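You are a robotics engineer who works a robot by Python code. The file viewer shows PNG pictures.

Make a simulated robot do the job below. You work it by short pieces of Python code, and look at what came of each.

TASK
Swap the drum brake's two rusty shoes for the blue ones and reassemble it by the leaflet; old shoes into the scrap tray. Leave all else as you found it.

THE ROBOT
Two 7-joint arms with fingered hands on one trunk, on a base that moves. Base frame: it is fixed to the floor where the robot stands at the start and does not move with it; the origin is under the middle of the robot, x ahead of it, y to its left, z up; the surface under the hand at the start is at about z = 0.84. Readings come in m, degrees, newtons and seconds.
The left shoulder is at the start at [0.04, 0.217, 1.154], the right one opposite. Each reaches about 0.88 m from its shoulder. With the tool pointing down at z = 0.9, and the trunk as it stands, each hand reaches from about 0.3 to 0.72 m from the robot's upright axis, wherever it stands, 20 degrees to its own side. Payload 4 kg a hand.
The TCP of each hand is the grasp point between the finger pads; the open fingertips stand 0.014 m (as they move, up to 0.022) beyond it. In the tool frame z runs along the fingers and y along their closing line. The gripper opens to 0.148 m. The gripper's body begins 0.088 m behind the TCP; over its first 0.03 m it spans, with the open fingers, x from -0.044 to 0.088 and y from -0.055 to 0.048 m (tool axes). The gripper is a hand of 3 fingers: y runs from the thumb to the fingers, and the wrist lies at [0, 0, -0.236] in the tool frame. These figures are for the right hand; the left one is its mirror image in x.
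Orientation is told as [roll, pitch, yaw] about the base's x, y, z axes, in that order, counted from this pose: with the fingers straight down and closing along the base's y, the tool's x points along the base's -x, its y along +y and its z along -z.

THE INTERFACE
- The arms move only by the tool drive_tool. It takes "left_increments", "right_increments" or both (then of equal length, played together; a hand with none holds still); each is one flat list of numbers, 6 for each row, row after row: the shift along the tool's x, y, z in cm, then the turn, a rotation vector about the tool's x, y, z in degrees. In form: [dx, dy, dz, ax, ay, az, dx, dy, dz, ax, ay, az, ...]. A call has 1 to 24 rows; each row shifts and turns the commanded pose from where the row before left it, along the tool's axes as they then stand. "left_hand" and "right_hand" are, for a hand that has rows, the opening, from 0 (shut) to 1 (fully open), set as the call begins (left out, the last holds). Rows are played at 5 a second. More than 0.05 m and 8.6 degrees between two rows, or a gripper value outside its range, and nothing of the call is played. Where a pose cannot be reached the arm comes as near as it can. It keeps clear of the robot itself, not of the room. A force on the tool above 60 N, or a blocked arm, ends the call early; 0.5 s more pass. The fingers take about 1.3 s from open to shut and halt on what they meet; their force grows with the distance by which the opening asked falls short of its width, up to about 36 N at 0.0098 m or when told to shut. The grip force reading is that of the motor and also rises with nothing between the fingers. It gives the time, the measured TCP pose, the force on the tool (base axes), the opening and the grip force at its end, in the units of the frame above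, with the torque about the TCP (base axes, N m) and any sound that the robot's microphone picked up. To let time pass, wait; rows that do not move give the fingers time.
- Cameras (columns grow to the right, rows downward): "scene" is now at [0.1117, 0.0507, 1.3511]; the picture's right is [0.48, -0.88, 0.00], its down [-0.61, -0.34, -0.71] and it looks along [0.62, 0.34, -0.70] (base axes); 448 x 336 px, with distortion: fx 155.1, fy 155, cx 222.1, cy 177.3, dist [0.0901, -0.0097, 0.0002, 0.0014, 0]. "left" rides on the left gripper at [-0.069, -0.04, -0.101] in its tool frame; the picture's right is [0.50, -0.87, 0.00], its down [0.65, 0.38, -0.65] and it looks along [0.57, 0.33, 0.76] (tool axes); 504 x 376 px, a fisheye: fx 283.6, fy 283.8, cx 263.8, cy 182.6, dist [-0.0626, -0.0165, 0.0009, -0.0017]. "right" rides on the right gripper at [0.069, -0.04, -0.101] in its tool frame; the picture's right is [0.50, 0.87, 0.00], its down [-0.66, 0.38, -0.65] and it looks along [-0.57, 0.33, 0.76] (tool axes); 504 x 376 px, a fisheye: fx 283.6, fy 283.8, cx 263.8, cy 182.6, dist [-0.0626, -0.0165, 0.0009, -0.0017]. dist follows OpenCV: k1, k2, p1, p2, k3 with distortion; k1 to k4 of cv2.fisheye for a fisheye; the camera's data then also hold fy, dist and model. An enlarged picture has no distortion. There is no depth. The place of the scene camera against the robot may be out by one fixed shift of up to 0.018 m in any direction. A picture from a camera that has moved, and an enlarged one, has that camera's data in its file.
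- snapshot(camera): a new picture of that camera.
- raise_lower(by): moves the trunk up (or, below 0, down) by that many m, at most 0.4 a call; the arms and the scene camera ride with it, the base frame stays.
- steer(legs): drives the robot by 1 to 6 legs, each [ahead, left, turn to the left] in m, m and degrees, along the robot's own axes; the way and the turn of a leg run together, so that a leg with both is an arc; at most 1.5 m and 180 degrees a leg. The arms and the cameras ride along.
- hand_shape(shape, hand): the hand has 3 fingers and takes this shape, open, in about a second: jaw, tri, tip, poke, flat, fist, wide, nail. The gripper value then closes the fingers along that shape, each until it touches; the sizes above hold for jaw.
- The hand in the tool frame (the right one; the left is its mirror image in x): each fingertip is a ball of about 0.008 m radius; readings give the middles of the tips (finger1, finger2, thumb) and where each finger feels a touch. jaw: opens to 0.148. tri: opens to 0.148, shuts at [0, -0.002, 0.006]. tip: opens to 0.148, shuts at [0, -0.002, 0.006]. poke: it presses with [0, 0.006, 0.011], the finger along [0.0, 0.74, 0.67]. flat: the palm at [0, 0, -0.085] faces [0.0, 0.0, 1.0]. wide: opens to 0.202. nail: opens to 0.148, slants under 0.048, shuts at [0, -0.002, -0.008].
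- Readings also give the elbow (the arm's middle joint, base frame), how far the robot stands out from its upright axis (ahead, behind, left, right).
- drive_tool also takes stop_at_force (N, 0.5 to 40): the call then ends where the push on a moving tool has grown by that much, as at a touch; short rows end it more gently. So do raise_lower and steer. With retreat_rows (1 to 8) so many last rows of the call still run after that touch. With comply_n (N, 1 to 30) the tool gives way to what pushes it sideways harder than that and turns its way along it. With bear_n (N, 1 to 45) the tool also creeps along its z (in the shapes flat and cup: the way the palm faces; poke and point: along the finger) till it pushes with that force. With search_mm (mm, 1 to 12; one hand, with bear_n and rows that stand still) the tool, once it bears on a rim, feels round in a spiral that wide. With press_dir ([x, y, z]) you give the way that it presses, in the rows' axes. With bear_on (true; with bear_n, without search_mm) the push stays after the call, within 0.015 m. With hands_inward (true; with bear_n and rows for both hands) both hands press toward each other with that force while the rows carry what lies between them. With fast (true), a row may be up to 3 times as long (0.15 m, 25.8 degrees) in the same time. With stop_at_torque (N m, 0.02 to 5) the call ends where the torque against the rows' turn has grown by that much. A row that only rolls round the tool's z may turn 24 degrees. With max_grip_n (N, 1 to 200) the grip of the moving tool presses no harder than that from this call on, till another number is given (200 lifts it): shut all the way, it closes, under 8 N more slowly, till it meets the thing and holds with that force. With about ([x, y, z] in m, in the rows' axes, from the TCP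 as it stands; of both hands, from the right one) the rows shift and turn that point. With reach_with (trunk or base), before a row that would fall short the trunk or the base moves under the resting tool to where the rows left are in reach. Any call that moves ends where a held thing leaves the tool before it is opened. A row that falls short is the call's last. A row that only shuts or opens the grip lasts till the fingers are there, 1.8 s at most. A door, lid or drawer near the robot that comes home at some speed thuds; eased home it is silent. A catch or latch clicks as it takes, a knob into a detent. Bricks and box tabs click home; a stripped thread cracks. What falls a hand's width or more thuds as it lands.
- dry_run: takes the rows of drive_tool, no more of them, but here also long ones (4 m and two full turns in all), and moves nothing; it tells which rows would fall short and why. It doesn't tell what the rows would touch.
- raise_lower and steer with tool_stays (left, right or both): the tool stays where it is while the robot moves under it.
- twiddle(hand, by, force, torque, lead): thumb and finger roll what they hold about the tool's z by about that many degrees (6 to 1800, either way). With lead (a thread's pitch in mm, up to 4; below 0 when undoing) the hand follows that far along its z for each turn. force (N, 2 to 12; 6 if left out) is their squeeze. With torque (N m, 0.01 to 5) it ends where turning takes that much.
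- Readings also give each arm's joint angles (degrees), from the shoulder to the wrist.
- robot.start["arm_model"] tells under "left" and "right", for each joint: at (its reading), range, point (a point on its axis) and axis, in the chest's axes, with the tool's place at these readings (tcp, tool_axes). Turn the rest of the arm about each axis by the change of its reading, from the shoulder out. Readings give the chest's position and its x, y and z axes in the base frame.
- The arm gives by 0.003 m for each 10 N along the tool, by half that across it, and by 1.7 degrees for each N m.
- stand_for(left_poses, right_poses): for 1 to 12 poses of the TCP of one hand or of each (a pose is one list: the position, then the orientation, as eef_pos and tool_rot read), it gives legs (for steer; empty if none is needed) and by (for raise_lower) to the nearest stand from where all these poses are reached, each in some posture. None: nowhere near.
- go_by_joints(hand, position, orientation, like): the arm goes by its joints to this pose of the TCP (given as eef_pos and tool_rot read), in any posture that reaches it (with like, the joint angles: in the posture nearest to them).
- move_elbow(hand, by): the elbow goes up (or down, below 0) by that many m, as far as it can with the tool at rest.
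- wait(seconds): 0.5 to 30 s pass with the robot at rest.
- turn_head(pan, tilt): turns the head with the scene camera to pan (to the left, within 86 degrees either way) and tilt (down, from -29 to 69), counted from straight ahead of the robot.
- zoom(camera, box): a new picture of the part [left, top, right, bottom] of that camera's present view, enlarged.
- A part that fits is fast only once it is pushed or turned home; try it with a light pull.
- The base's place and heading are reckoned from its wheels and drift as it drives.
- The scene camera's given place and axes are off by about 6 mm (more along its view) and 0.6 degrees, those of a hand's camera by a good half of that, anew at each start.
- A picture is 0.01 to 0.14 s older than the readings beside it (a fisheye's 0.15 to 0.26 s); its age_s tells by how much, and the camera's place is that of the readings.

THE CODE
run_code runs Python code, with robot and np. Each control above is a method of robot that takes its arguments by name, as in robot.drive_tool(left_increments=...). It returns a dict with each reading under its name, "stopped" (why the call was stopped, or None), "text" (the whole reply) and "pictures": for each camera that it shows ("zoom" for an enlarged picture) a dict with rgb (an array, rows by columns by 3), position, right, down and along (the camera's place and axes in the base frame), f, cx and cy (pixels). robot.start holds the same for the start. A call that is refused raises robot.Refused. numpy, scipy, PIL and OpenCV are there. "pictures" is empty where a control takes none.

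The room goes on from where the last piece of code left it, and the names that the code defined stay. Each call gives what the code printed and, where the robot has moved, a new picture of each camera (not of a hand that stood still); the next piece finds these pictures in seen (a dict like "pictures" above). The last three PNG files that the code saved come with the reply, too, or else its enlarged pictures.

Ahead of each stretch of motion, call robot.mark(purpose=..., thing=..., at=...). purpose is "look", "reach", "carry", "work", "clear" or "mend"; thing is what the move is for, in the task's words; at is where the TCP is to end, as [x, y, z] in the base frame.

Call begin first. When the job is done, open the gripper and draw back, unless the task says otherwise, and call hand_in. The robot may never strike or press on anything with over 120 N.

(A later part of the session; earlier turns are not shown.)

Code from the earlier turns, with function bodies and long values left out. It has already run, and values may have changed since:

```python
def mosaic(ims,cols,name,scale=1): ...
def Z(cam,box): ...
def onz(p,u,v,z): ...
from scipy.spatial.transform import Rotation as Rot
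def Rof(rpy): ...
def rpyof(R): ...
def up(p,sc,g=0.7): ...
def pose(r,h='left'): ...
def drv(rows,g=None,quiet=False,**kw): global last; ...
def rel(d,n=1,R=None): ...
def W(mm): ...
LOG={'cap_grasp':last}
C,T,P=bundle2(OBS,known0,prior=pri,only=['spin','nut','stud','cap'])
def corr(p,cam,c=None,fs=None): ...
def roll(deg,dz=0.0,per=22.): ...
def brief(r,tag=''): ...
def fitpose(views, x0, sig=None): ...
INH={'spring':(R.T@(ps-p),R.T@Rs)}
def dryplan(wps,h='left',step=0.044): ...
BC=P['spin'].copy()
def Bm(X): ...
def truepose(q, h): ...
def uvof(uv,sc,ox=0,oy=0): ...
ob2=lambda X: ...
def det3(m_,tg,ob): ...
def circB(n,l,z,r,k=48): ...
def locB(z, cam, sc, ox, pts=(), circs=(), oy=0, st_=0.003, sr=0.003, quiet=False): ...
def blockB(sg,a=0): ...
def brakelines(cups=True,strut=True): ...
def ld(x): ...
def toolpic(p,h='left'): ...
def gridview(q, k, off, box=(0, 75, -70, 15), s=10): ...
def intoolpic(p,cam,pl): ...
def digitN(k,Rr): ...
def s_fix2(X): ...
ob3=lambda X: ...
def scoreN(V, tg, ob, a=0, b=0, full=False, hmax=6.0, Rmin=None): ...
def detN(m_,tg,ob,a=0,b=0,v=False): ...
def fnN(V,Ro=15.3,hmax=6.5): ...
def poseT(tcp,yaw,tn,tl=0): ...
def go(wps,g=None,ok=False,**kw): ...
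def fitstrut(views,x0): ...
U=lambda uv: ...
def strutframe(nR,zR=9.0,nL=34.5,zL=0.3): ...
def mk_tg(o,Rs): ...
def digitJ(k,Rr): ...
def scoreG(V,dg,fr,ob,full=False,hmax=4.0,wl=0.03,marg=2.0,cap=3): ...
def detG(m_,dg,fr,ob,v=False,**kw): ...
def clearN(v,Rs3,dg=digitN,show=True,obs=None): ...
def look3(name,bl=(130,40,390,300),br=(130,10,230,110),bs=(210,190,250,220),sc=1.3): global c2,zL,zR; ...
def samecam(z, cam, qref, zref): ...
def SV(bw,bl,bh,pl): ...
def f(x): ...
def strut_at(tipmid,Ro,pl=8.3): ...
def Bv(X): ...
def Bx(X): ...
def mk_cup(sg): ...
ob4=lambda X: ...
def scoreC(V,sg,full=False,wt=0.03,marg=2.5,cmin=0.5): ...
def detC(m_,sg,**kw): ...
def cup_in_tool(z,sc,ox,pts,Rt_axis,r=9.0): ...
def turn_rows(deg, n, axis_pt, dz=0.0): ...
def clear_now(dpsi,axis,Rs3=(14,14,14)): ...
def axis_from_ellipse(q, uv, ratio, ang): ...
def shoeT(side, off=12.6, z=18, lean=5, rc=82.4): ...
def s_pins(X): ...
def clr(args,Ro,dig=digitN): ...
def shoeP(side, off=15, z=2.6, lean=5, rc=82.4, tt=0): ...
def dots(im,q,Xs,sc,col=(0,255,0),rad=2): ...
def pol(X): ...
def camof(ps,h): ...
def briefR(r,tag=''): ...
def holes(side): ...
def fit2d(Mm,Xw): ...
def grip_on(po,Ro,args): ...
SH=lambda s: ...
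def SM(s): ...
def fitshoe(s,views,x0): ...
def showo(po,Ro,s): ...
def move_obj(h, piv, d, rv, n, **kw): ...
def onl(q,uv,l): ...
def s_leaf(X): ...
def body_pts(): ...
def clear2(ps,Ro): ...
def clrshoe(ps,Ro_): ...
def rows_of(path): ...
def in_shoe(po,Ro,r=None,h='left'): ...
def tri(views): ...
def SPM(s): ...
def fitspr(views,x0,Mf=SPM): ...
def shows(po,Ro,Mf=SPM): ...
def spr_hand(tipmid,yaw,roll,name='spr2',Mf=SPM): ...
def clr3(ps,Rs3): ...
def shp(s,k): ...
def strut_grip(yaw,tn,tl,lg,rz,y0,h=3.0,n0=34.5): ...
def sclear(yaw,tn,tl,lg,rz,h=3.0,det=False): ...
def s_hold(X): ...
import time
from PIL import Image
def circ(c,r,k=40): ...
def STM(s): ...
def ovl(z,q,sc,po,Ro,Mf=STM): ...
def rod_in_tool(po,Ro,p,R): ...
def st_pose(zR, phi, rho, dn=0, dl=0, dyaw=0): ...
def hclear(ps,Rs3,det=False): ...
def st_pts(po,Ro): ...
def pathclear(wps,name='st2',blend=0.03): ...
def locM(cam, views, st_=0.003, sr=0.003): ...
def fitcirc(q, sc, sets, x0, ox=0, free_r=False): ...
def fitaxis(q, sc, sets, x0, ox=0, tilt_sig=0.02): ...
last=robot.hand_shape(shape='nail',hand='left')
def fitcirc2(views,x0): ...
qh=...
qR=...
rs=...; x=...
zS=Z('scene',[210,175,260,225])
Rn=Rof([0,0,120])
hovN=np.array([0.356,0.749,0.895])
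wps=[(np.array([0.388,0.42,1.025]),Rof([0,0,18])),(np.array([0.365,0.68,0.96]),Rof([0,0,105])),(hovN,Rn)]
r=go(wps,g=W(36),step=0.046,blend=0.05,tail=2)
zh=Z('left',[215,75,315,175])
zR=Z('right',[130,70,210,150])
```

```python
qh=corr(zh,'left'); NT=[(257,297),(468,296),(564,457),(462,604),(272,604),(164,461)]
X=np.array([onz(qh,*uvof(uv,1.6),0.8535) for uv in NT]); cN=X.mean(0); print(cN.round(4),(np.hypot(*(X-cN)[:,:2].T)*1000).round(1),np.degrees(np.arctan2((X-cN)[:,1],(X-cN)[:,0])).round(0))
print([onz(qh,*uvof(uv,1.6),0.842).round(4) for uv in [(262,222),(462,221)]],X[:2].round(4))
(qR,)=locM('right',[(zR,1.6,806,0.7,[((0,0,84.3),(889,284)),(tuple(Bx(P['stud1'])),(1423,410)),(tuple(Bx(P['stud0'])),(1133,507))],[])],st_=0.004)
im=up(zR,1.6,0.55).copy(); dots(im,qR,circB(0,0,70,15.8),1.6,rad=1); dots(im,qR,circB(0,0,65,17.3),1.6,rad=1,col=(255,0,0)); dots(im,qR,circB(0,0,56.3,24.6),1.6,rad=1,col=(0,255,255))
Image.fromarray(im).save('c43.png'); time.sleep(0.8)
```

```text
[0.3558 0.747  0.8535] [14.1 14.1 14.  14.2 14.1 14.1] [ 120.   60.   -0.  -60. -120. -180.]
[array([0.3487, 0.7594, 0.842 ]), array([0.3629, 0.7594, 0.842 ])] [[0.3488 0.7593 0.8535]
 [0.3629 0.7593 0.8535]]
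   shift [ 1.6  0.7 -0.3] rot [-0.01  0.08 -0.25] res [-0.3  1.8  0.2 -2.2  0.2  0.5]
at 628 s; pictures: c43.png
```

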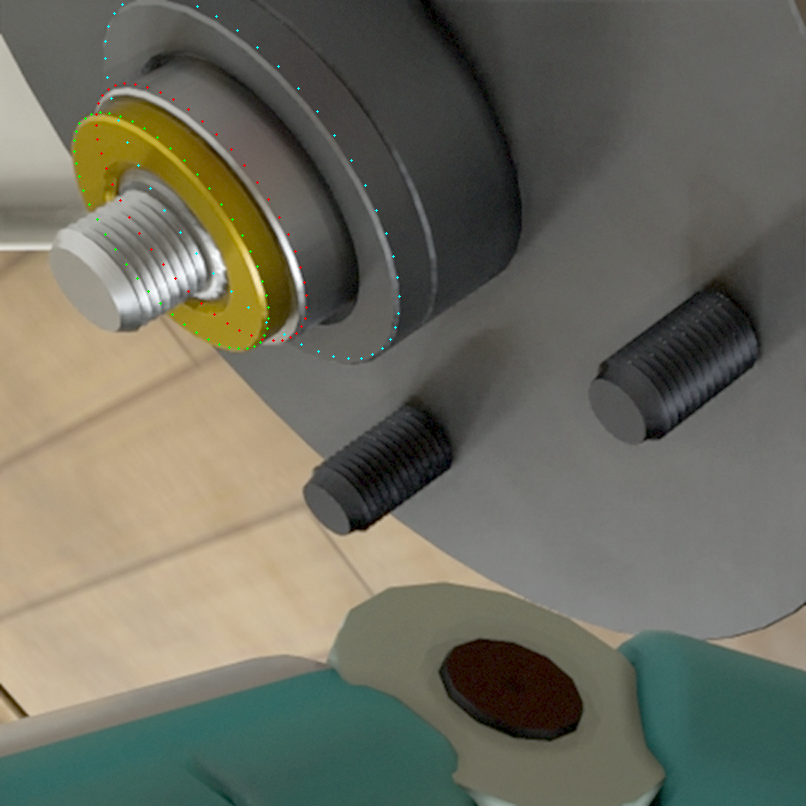

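```python
pg=np.array([0.3548,0.7473,0.8430])
r=go([(pg+[0,0,0.014],Rn)],n=2)
r=go([(pg,Rn)],n=3,stop_at_force=3,ok=True,tail=1); print(r['left_fingertips'],r.get('left_touch'))
r=drv(np.zeros((2,6)),g=0,quiet=True,max_grip_n=10); brief(r); print(r['left_fingertips'],r.get('left_touch'))
LOG['nut2_grasp']=last
robot.mark(purpose='carry',thing='nut',at=[BC[0],BC[1],0.979])
r=drv(np.vstack([rel([0,0,0.024],3),np.zeros((1,6))]),quiet=True); brief(r); print(r['left_fingertips'],r.get('left_touch'))
time.sleep(0.3)
zh=Z('left',[205,115,325,235]); Image.fromarray(up(zh,2,0.45)).save('c44_L.png'); time.sleep(1.0)
```

```text
rows 2 err mm [0.8 0.8 1.2] deg [-0.09 -0.05 -0.2 ]
 t 628.6 [0.3556, 0.7481, 0.8582] [0.0, 0.1, 119.8] F [0.2, -0.1, 0.2] M [-0.01, -0.02, 0.03] w 0.0368 g 0.0 q7 26.6  
  rows 4 err mm [-0.6 -0.6  0.1] deg [0.21 0.24 0.3 ]
 t 629.7 [0.3542, 0.7467, 0.8431] [0.1, -0.3, 120.3] F [0.9, 0.2, -0.2] M [-0.04, 0.0, 0.02] w 0.0368 g 0.1 q7 29.1  
[[-0.0232, 0.0123, -0.0084], [0.0238, 0.0124, -0.0077], [0.0005, -0.0272, -0.0076]] None
 t 631.1 [0.3542, 0.7468, 0.8429] [0.0, -0.4, 120.4] F [0.4, 0.14, 0.06] M [0.03, -0.03, 0.02] w 0.0219 g 7.2 q7 29.1  
[[-0.0155, 0.0095, -0.0087], [0.0144, 0.0081, -0.01], [0.0002, -0.019, -0.0094]] [[-0.0107, 0.006, -0.0081], [0.009, 0.0049, -0.0088], [-0.0004, -0.0139, -0.0087]]
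 t 632.2 [0.3543, 0.7463, 0.8689] [0.0, -0.4, 120.3] F [0.2, 0.3, -0.4] M [-0.01, 0.03, -0.01] w 0.0216 g 7.1 q7 26.2  
[[-0.0155, 0.0095, -0.0087], [0.0144, 0.0081, -0.01], [0.0002, -0.019, -0.0094]] [[-0.0106, 0.006, -0.0097], [0.0089, 0.0051, -0.0089], [-0.0004, -0.0125, -0.009]]
at 632 s; pictures: scene, left, c44_L.png
```

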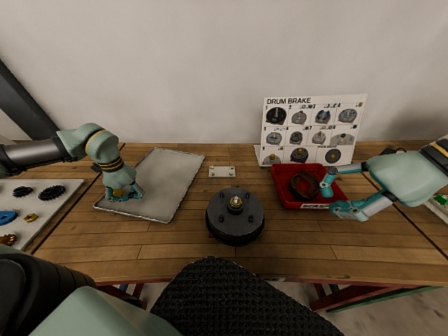

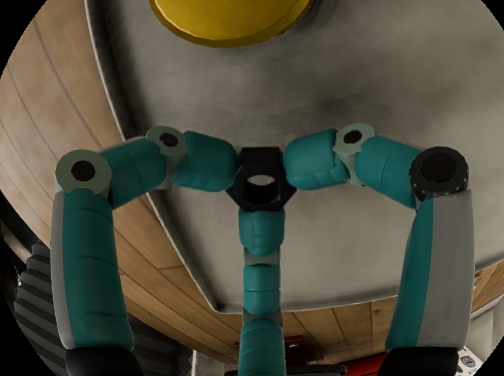

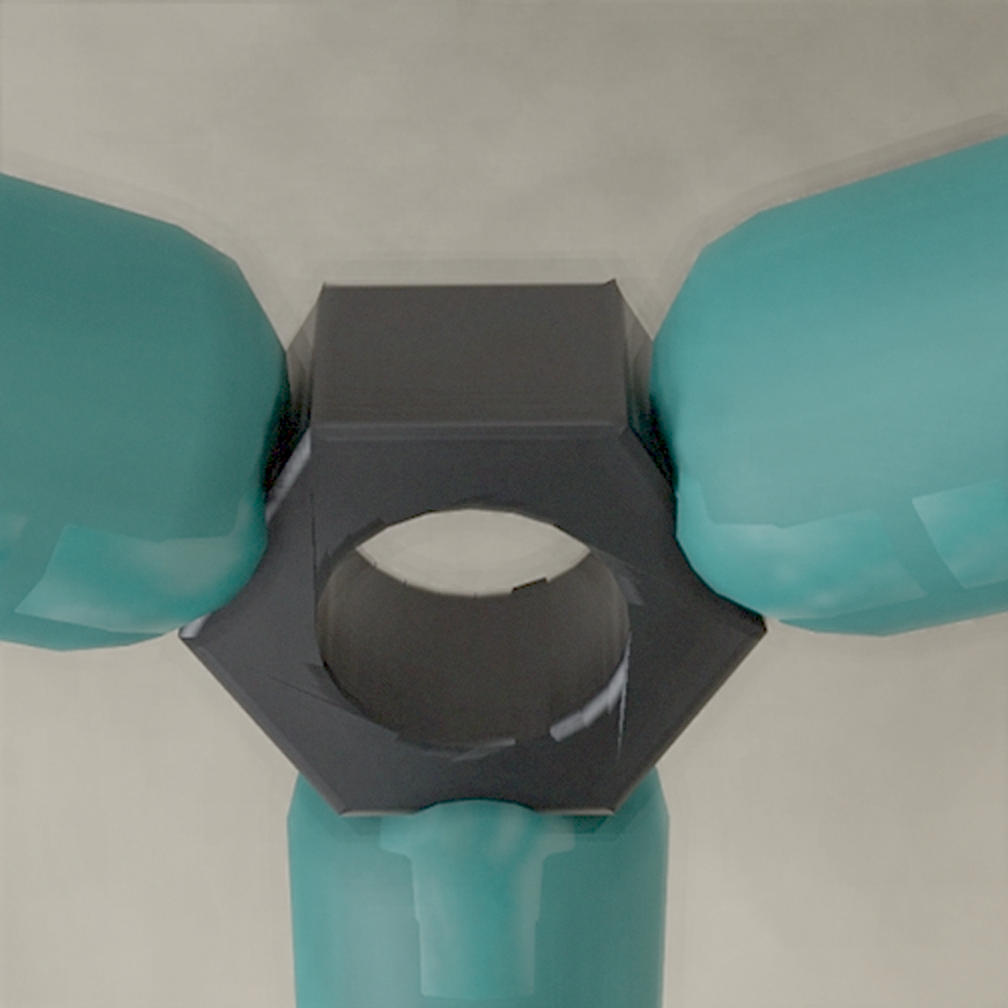

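```python
qh=corr(zh,'left'); p,R=pose(last)
def hexp(a,z): return (13.9*np.cos(np.radians(a)),13.9*np.sin(np.radians(a)),z)
pp=[(hexp(a,0),uv) for a,uv in zip((120,60,0,-60,-120,180),[(310,428),(629,426),(768,628),(613,815),(341,816),(178,635)])]+[(hexp(120,-11.5),(324,284)),(hexp(60,-11.5),(614,281))]
po,Ro,rs=fitpose([(qh,2,0,1,pp)],np.concatenate([p+[0,0,0.011],[0,0,0]])); print('top centre in tool',(R.T@(po-p)*1000).round(1),'tilt',np.degrees(Rot.from_matrix(Ro).as_rotvec()).round(1),'axis in tool',(R.T@Ro[:,2]).round(3),rs)
INH['nut']=(R.T@(po-p),R.T@Ro)
for yw in (180,190,195):
    Rt=Rof([0,0,yw]); hov=np.array([BC[0],BC[1],0.995])
    wps=[(np.array([0.36,0.69,0.96]),Rof([0,0,135])),(np.array([0.386,0.44,1.025]),Rof([0,0,yw-8])),(hov+[0,0,0.016],Rt),(hov,Rt)]
    print(yw,dryplan(wps+[(hov-[0,0,0.02],Rt)]))
```

```text
top centre in tool [-2.6 -1.1 -9.8] tilt [-1.2  0.2  0.7] axis in tool [-0.023 -0.013 -1.   ] [0.3 1.1 1.1 1.6 1.2 0.9 0.8 1. ]
180 ('every row is in reach', 13)
190 ('every row is in reach', 13)
195 ('every row is in reach', 13)
at 632 s; pictures: scene
```

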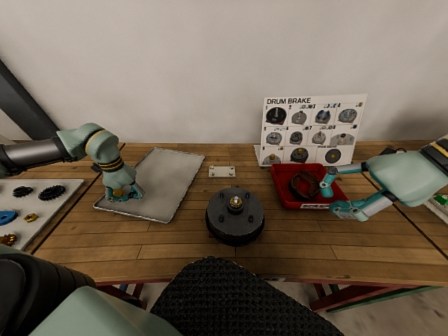

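```python
yw=185; Rt=Rof([0,0,yw]); cT=np.array([-0.0012,-0.0011,0]); hov=np.array([BC[0],BC[1],0.993])-Rt@cT
wps=[(np.array([0.36,0.69,0.96]),Rof([0,0,135])),(np.array([0.386,0.44,1.025]),Rof([0,0,yw-8])),(hov+[0,0,0.016],Rt),(hov,Rt)]
r=go(wps,step=0.042,blend=0.04,tail=2); print(r['left_fingertips'],r['left_joint angles'])
time.sleep(0.3)
zh=Z('left',[195,85,335,225]); zR=Z('right',[120,80,190,150]); zS=Z('scene',[210,175,260,225])
Image.fromarray(up(zh,2,0.45)).save('c45_L.png'); Image.fromarray(up(zR,2,0.5)).save('c45_R.png'); Image.fromarray(up(zS,2.5,0.5)).save('c45_S.png'); time.sleep(1.0)
```

```text
rows 15 err mm [-0.2  2.   0.7] deg [-0.2  -0.02 -0.1 ]
 t 635.9 [0.392, 0.3576, 0.9937] [0.2, 0.0, -175.1] F [0.2, 0.06, -0.26] M [0.0, 0.0, -0.02] w 0.0214 g 6.6 q7 150.9  
[[-0.0162, 0.0083, -0.0094], [0.0139, 0.0075, -0.0089], [0.0002, -0.019, -0.0094]] [96.7, 38.2, -81.8, 125.6, -119.3, 119.2, 150.9]
at 636 s; pictures: scene, left, c45_L.png, c45_R.png, c45_S.png
```

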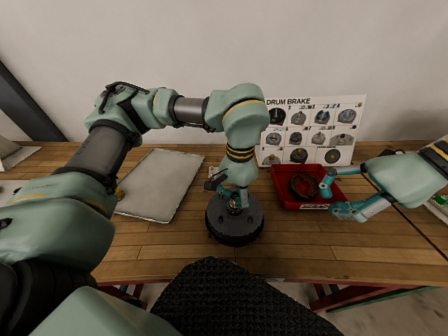

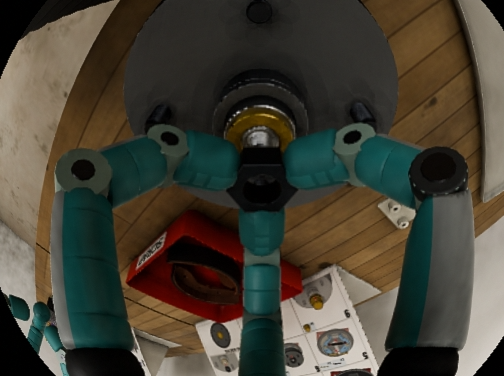

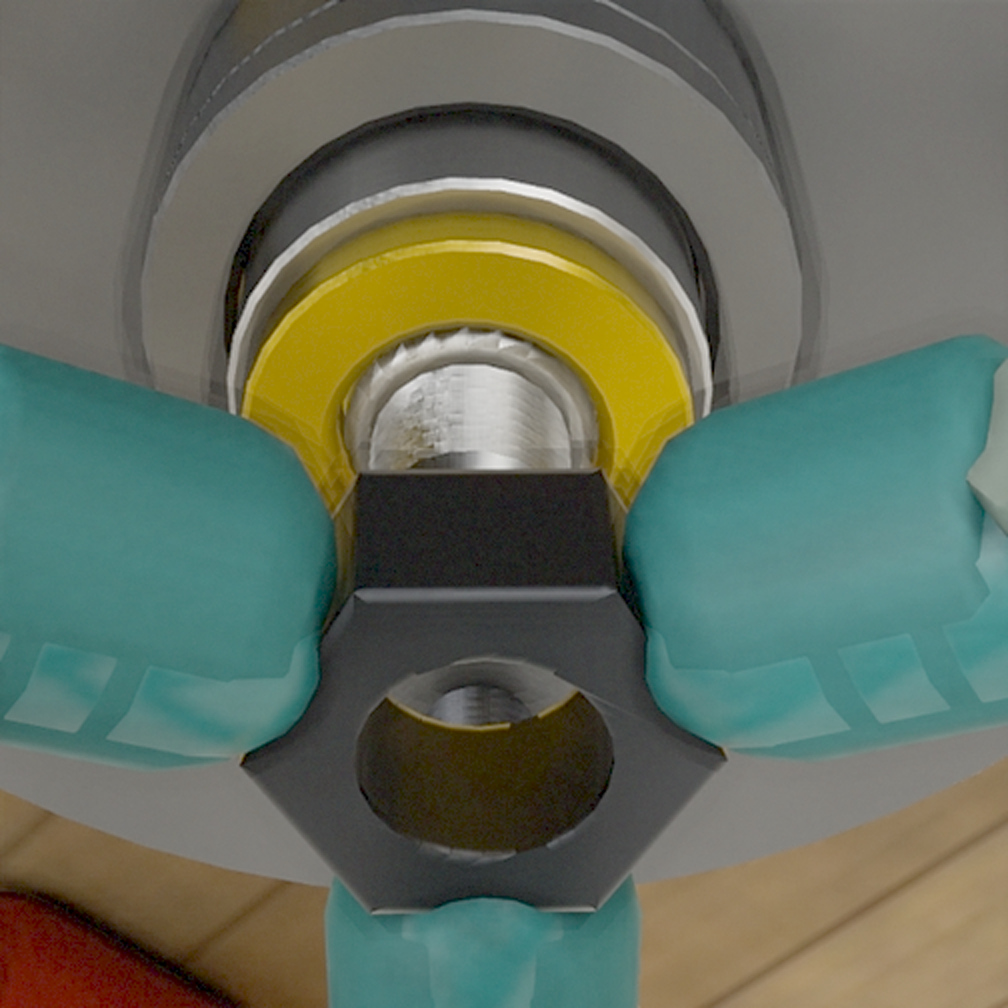

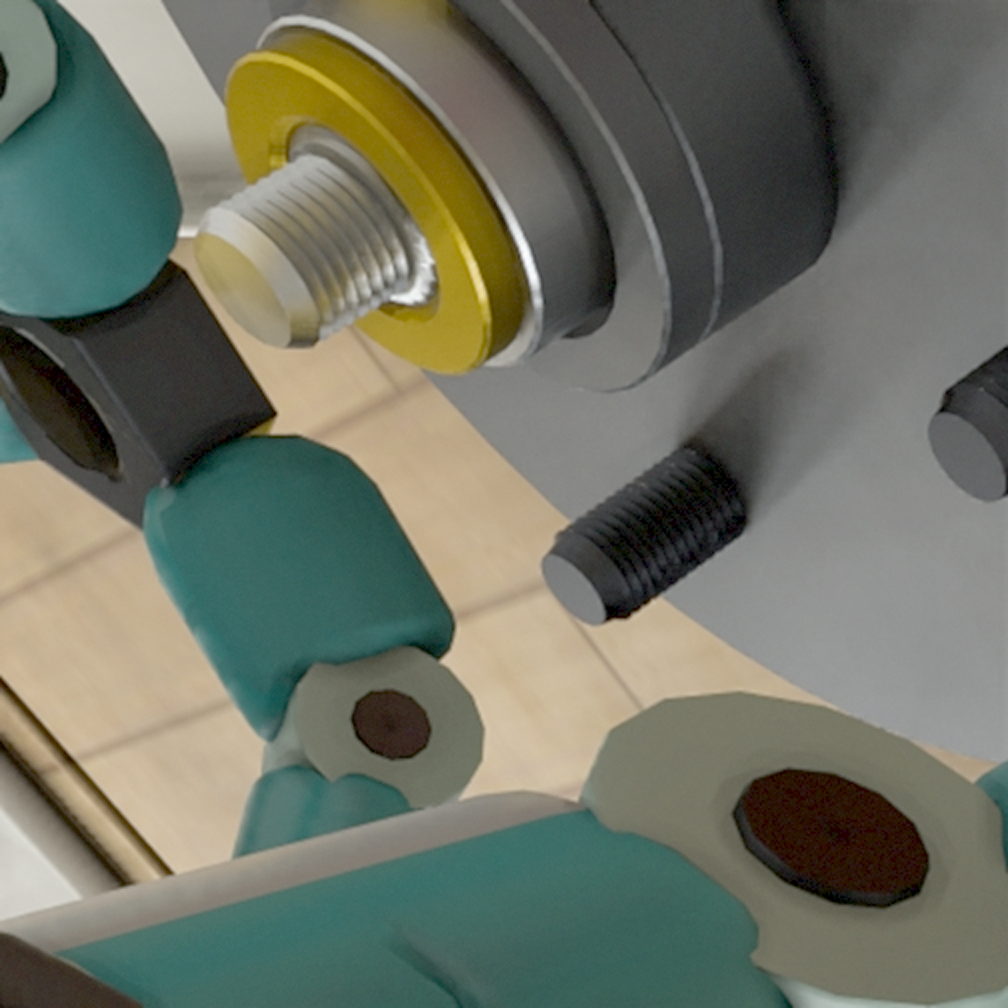

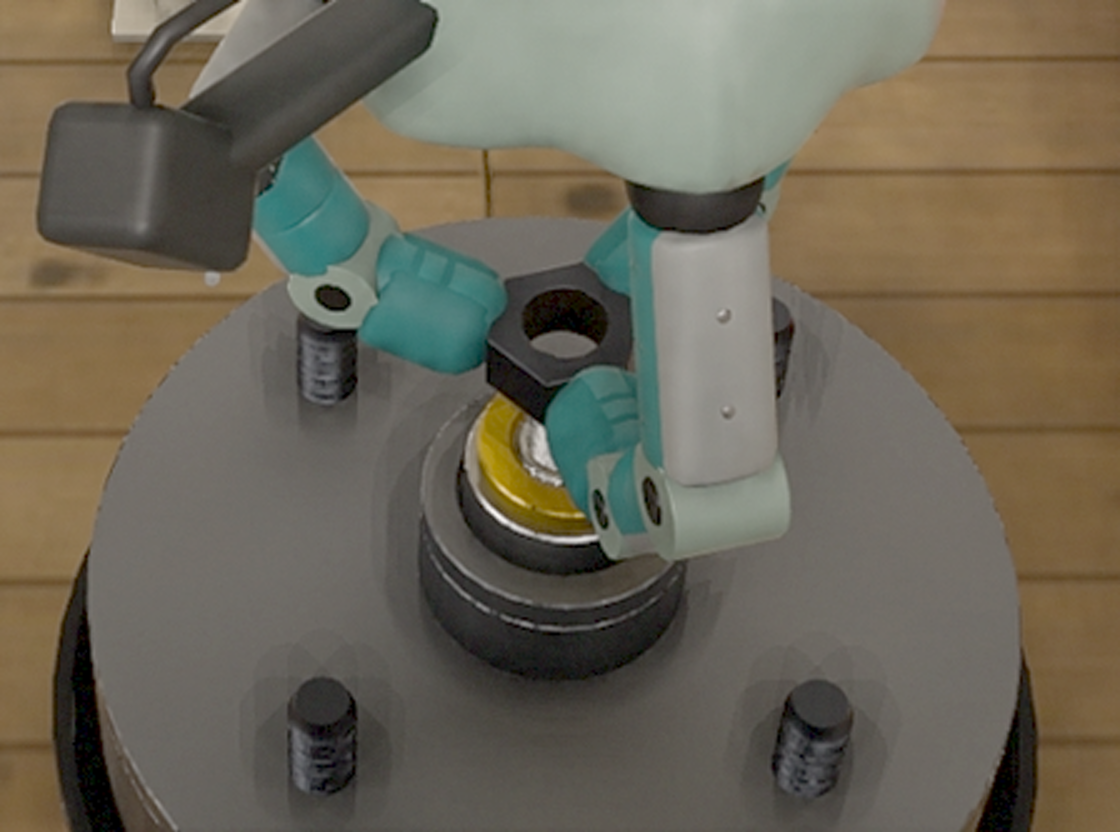

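```python
(qh,)=locM('left',[(zh,2,0,0.7,[],[((0,0,69.5,16),[(470,238),(245,410),(695,410),(330,278),(610,280)]),((0,0,55.8,25),[(470,10),(141,310),(803,310),(250,92),(690,90)])])],st_=0.002)
(qR,)=locM('right',[(zR,2,0,0.7,[((0,0,84.3),(243,286)),(tuple(Bx(P['stud1'])),(970,456)),(tuple(Bx(P['stud0'])),(575,589))],[((0,0,69.7,16),[(228,90),(265,51),(400,140),(492,320),(440,373)])])],st_=0.004)
ppL=[(hexp(a,0),uv) for a,uv in zip((185,125,65,5,-55,245),[(355,590),(617,589),(728,757),(598,911),(371,912),(239,763)])]+[(hexp(185,-11.5),(359,471)),(hexp(125,-11.5),(602,468))]
ppR=[(hexp(-55,-11.5),(183,268)),(hexp(245,-11.5),(277,414)),(hexp(-55,0),(78,342)),(hexp(245,0),(170,483))]
p,R=pose(last)
po,Ro,rs=fitpose([(qh,2,0,1,ppL),(qR,2,0,1,ppR)],np.concatenate([p+[0,0,0.011],[0,0,0]])); print(po.round(4),'tilt',np.degrees(Rot.from_matrix(Ro).as_rotvec()).round(1),rs)
bot=po+Ro@[0,0,-0.0115]; print('bottom off spindle',((bot-[BC[0],BC[1],0.985])*1000).round(1))
tp=truepose(qh,'left'); print('true TCP',tp[0].round(4),rpyof(tp[1]),'nut mid in tool',(tp[1].T@((po+bot)/2-tp[0])*1000).round(1))
```

```text
shift [ 0.9  0.3 -1.9] rot [-0.06 -0.   -0.01] res [ 1.1  0.4  0.8  0.7  1.1 -2.5  0.3  0.   0.1 -0.4]
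   shift [ 2.6  0.9 -1. ] rot [-0.06  0.09 -0.23] res [-1.4  2.3 -0.9 -2.   0.1  1.  -0.2  0.4  0.7  1.4 -0.2]
[0.3905 0.358  1.0045] tilt [-1.7 -0.9 -0.6] [1.2 1.3 1.5 0.6 1.1 0.8 0.3 0.8 1.9 1.3 3.2 1.6]
bottom off spindle [-0.3  1.   8. ]
true TCP [0.3919 0.3565 0.992 ] [   0.2373   -0.0197 -175.2124] nut mid in tool [-1.3 -1.4 -6.7]
at 636 s; pictures: none, as the robot has not moved
```

```python
r=drv(np.vstack([rel([0.0003,-0.001,-0.005]),rel([0,0,-0.012],6),np.zeros((1,6))]),quiet=True,stop_at_force=3.5); brief(r); print(r['left_fingertips'],r.get('left_touch'))
time.sleep(0.3)
zh=Z('left',[195,85,335,225]); zR=Z('right',[120,80,190,150])
mosaic([up(zh,1.6,0.45),up(zR,1.6,0.5)],2,'c46.png'); time.sleep(1.0)
```

```text
t 638.2 [0.3921, 0.354, 0.9788] [0.2, 0.0, -175.1] F [0.2, -0.4, 0.7] M [0.03, -0.02, 0.01] w 0.0214 g 9.8 q7 151.8 STOP stopped in row 8 (left hand): the force on the tool changed by as much 
[[-0.016, 0.008, -0.0086], [0.0141, 0.0079, -0.0098], [0.0002, -0.019, -0.0094]] [[-0.0119, 0.0064, -0.0095], [0.0088, 0.0047, -0.0097], [0.0003, -0.0128, -0.0089]]
at 638 s; pictures: scene, left, c46.png
```

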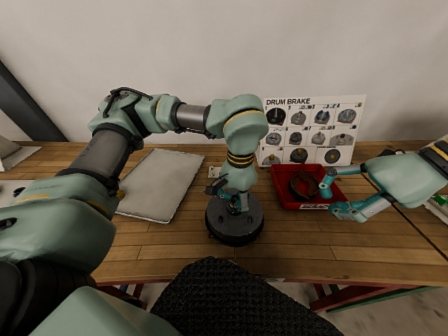

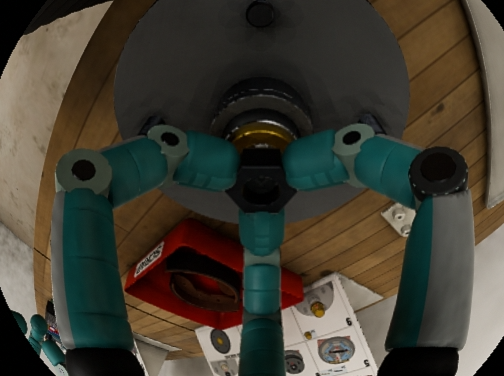

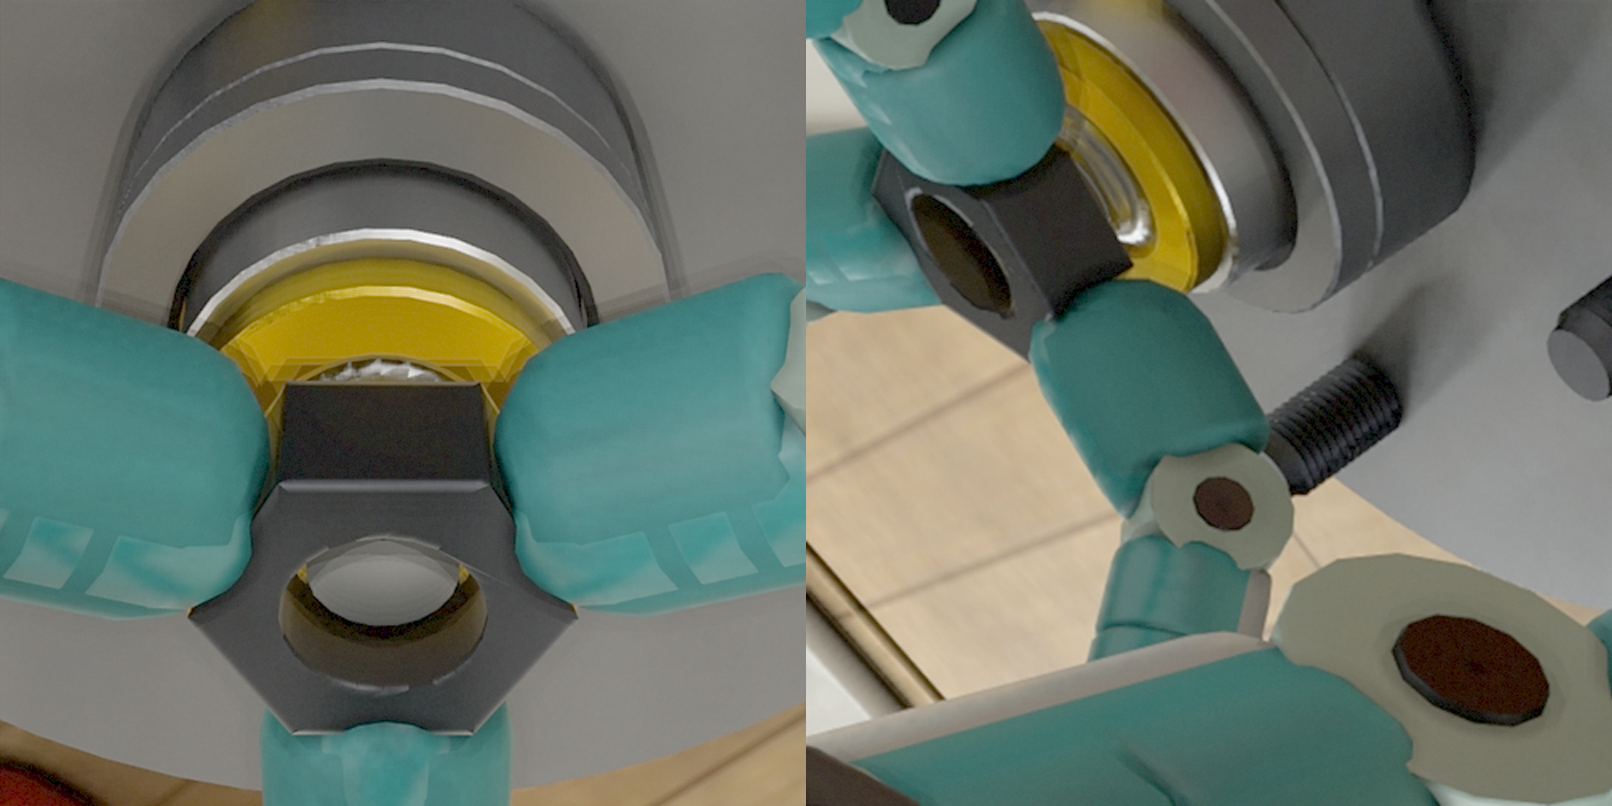

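```python
robot.mark(purpose='work',thing='nut',at=[BC[0],BC[1],0.973])
AB=[-0.0012,-0.0013,0]
r=drv(roll(-300,0,per=21.5),quiet=True,bear_n=4,about=AB,stop_at_torque=0.3); brief(r); print(r['left_fingertips'],r.get('left_touch'))
time.sleep(0.4)
zh=Z('left',[195,85,335,225]); zR=Z('right',[120,80,190,150])
mosaic([up(zh,1.6,0.45),up(zR,1.6,0.5)],2,'c47.png'); time.sleep(1.0)
```

```text
t 642.1 [0.3937, 0.3566, 0.9761] [0.0, -0.2, -115.4] F [0.8, -0.9, 3.6] M [0.04, 0.01, 0.03] w 0.0211 g 10.0 q7 -139.7  
[[-0.016, 0.008, -0.0086], [0.0143, 0.0072, -0.009], [0.0002, -0.019, -0.0094]] [[-0.0111, 0.0062, -0.0091], [0.009, 0.005, -0.01], [0.0, -0.0132, -0.0083]]
at 642 s; pictures: scene, left, c47.png
```

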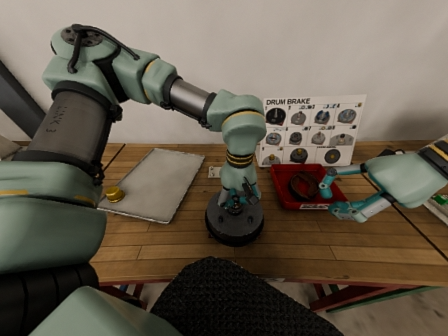

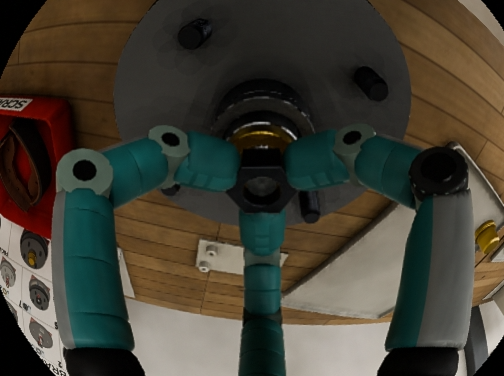

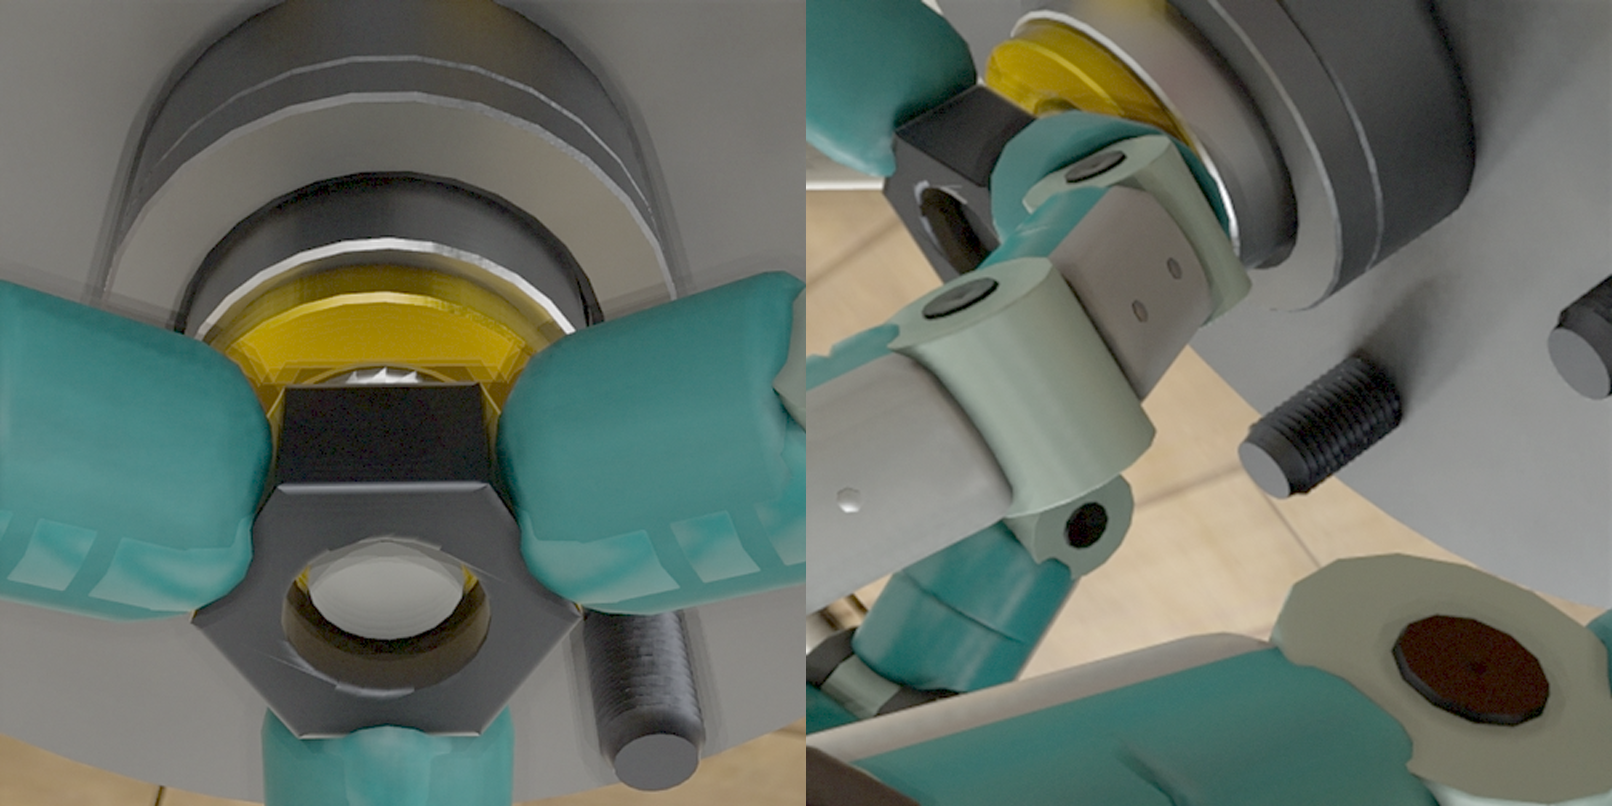

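```python
def stroke(back,fwd,z0=0.9745,grip=12,tq=0.15):
    p,R=pose(last)
    r=drv(roll(back,z0-p[2],per=21.5),g=W(35),quiet=True,about=AB); brief(r,'back')
    r=drv(np.zeros((1,6)),g=0,quiet=True,max_grip_n=grip); brief(r,'grip')
    r=drv(roll(-fwd,-0.0015*fwd/360,per=21.5),quiet=True,about=AB,stop_at_torque=tq); brief(r,'turn'); print('   ',r['left_fingertips'],r.get('left_touch'))
    return r
r=stroke(300,300,z0=0.9765)
time.sleep(0.4)
zh=Z('left',[195,85,335,225]); zR=Z('right',[120,80,190,150])
mosaic([up(zh,1.6,0.45),up(zR,1.6,0.5)],2,'c48.png'); time.sleep(1.0)
```

```text
back t 645.4 [0.3925, 0.3552, 0.976] [0.1, 0.2, -175.1] F [-0.8, 0.0, -0.1] M [0.0, 0.02, 0.0] w 0.0376 g 0.0 q7 150.1  
grip t 646.6 [0.3924, 0.355, 0.9755] [-0.2, 0.2, -175.3] F [-0.09, 0.02, 0.26] M [-0.01, -0.01, 0.04] w 0.0245 g 7.6 q7 150.0  
turn t 650.1 [0.3932, 0.3573, 0.9738] [-0.2, 0.0, -115.1] F [-0.8, 0.3, -0.5] M [0.01, -0.02, -0.01] w 0.023 g 11.8 q7 -138.8  
    [[-0.015, 0.009, -0.0099], [0.0136, 0.0094, -0.0094], [-0.0001, -0.0206, -0.0088]] [[-0.0132, 0.0045, -0.0085], [0.0088, 0.0081, -0.0091], [0.0017, -0.0147, -0.0088]]
at 650 s; pictures: scene, c48.png
```

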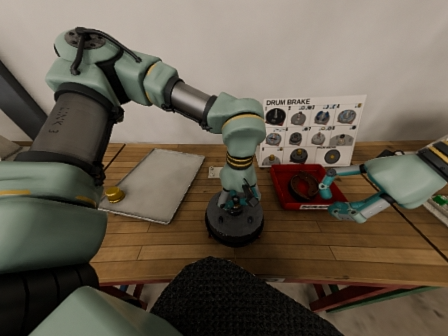

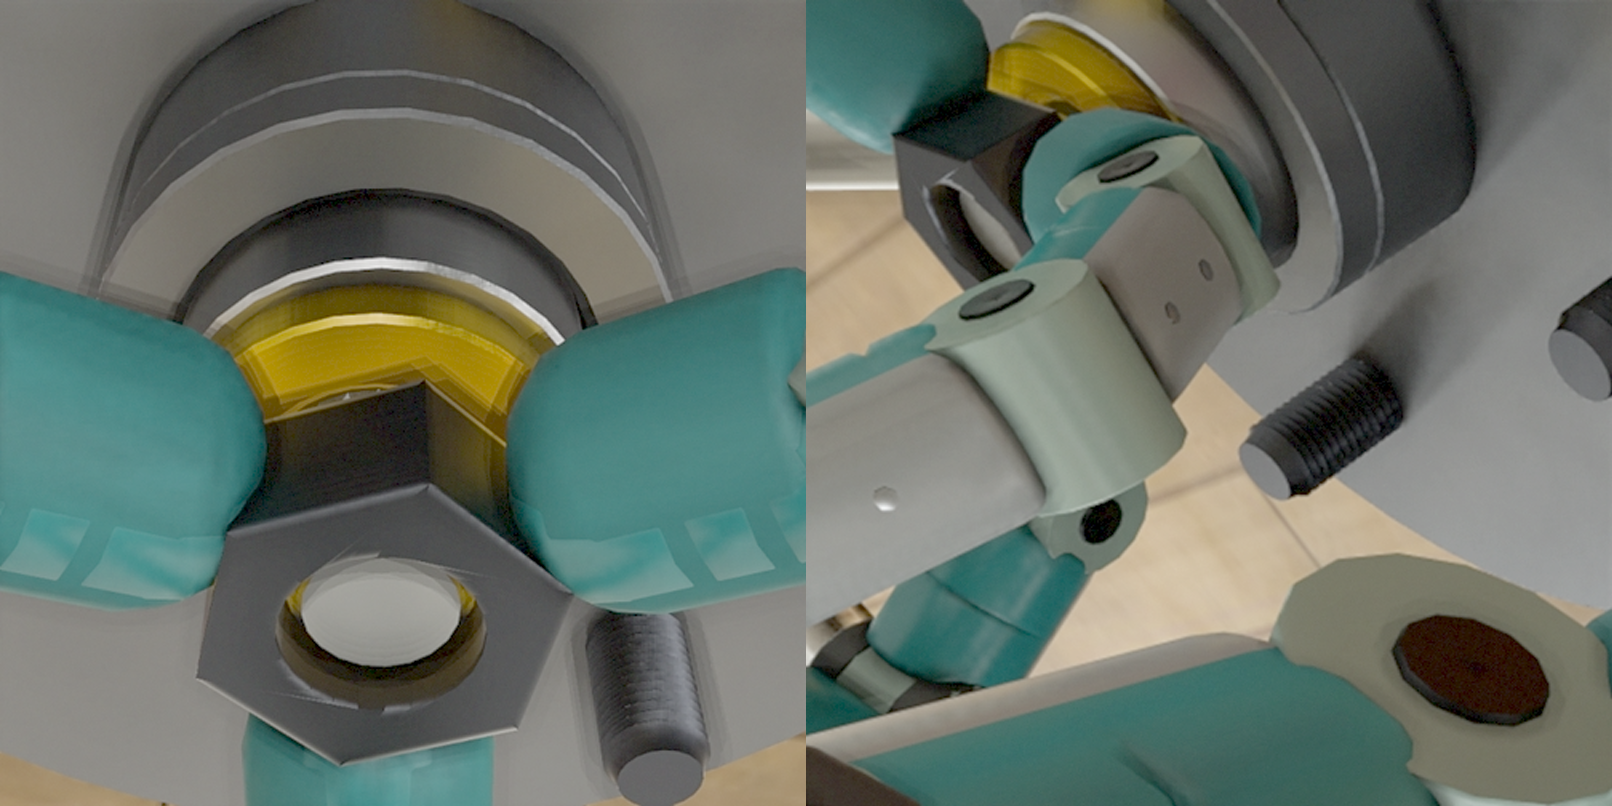

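```python
def stroke(back,fwd,z0=0.9745,grip=12,tq=0.15):
    p,R=pose(last)
    r=drv(np.vstack([np.zeros((1,6)),roll(back,z0-p[2],per=22.5)]),g=W(36),quiet=True,about=AB); brief(r,'back')
    r=drv(np.zeros((1,6)),g=0,quiet=True,max_grip_n=grip); brief(r,'grip')
    r=drv(roll(-fwd,-0.0015*fwd/360,per=22.5),quiet=True,about=AB,stop_at_torque=tq); brief(r,'turn'); print('   ',r['left_fingertips'],r.get('left_touch'))
    return r
r=stroke(314,330,z0=0.9755)
time.sleep(0.4)
zh=Z('left',[195,85,335,225]); zR=Z('right',[120,80,190,150])
mosaic([up(zh,1.6,0.45),up(zR,1.6,0.5)],2,'c49.png'); time.sleep(1.0)
```

```text
back t 654.5 [0.3921, 0.3562, 0.9752] [0.1, 0.1, -161.2] F [0.3, 0.2, -0.3] M [0.01, -0.03, 0.0] w 0.037 g 0.0 q7 163.4  
grip t 655.8 [0.3921, 0.3562, 0.9748] [0.1, 0.1, -161.4] F [-0.13, -0.25, 0.36] M [0.0, 0.03, -0.03] w 0.0201 g 8.5 q7 163.2  
turn t 659.4 [0.3926, 0.3566, 0.9734] [-0.1, -0.1, -131.2] F [-0.2, -0.7, -0.3] M [0.01, 0.0, 0.04] w 0.0199 g 9.1 q7 -154.9  
    [[-0.0165, 0.0093, -0.0081], [0.0141, 0.0083, -0.0099], [0.0002, -0.0186, -0.0088]] [[-0.0113, 0.0058, -0.008], [0.0081, 0.0049, -0.0075], [0.0002, -0.0132, -0.0088]]
at 659 s; pictures: scene, left, c49.png
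```

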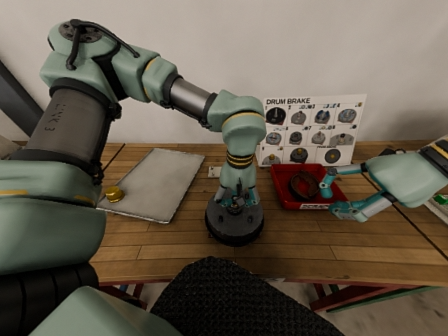

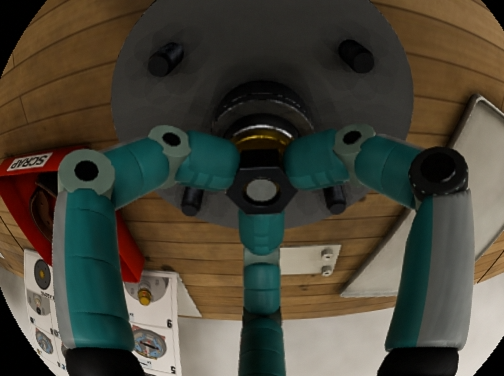

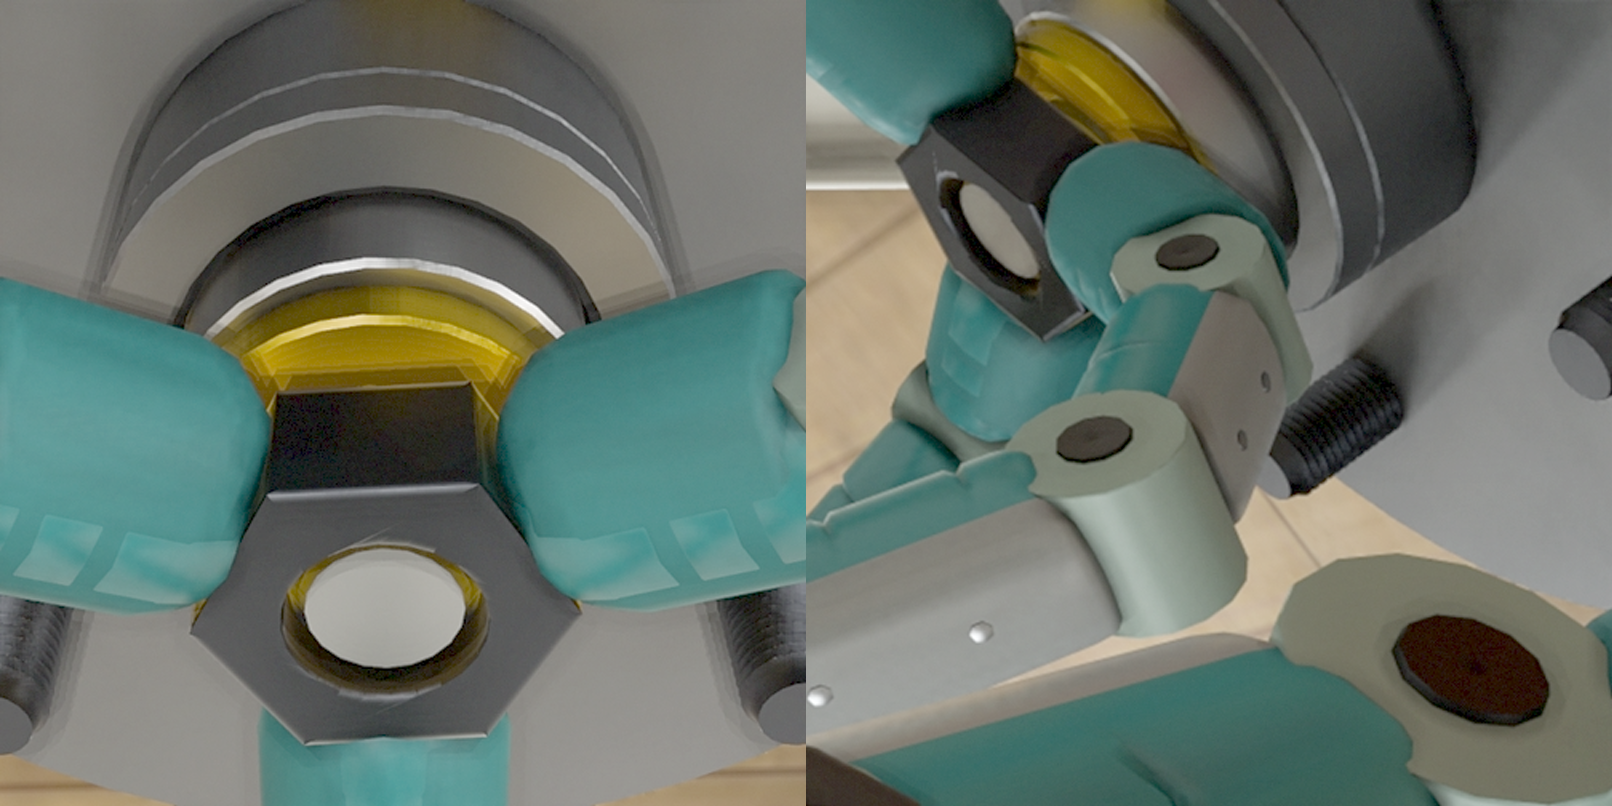

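```python
r=stroke(303,300,z0=0.9745)
if not r['stopped']: r=stroke(300,300,z0=0.9740)
time.sleep(0.4)
zh=Z('left',[195,85,335,225]); zR=Z('right',[120,80,190,150])
mosaic([up(zh,1.6,0.45),up(zR,1.6,0.5)],2,'c50.png'); time.sleep(1.0)
```

```text
back t 663.9 [0.3928, 0.3557, 0.9762] [0.0, 0.1, 171.7] F [0.0, -0.1, 0.3] M [0.0, -0.02, -0.03] w 0.0371 g 0.1 q7 138.7  
grip t 665.3 [0.3925, 0.3554, 0.9759] [0.0, 0.1, 171.7] F [0.25, -0.01, 0.22] M [-0.02, 0.0, 0.01] w 0.0215 g 8.2 q7 138.6  
turn t 668.9 [0.3923, 0.3564, 0.9738] [0.0, -0.1, -128.3] F [0.6, -0.8, 0.4] M [0.0, -0.03, 0.0] w 0.0205 g 8.8 q7 -151.8  
    [[-0.0156, 0.0087, -0.0088], [0.0143, 0.0084, -0.0083], [-0.0002, -0.0181, -0.0087]] [[-0.0109, 0.0061, -0.008], [0.0092, 0.0045, -0.0093], [-0.0001, -0.0126, -0.0094]]
back t 673.3 [0.3909, 0.3558, 0.9744] [0.1, 0.1, 171.7] F [1.1, 0.6, 0.7] M [0.02, -0.04, -0.02] w 0.0362 g 0.0 q7 139.3  
grip t 674.7 [0.3918, 0.3546, 0.9742] [0.1, 0.1, 171.5] F [-0.62, -0.38, 0.03] M [0.01, 0.01, 0.01] w 0.0204 g 8.1 q7 139.2  
turn t 677.8 [0.3917, 0.3607, 0.9731] [-0.1, -0.1, -70.0] F [-2.4, 0.9, -0.1] M [-0.01, 0.02, 0.13] w 0.0207 g 11.7 q7 -94.4 STOP stopped in row 13 (left hand): the torque grew by the amount asked; th 
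    [[-0.0164, 0.0094, -0.0078], [0.0131, 0.0081, -0.009], [-0.0003, -0.0206, -0.0079]] [[-0.0124, 0.0058, -0.007], [0.0065, 0.0067, -0.007], [0.001, -0.0147, -0.0083]]
at 678 s; pictures: scene, left, c50.png
```

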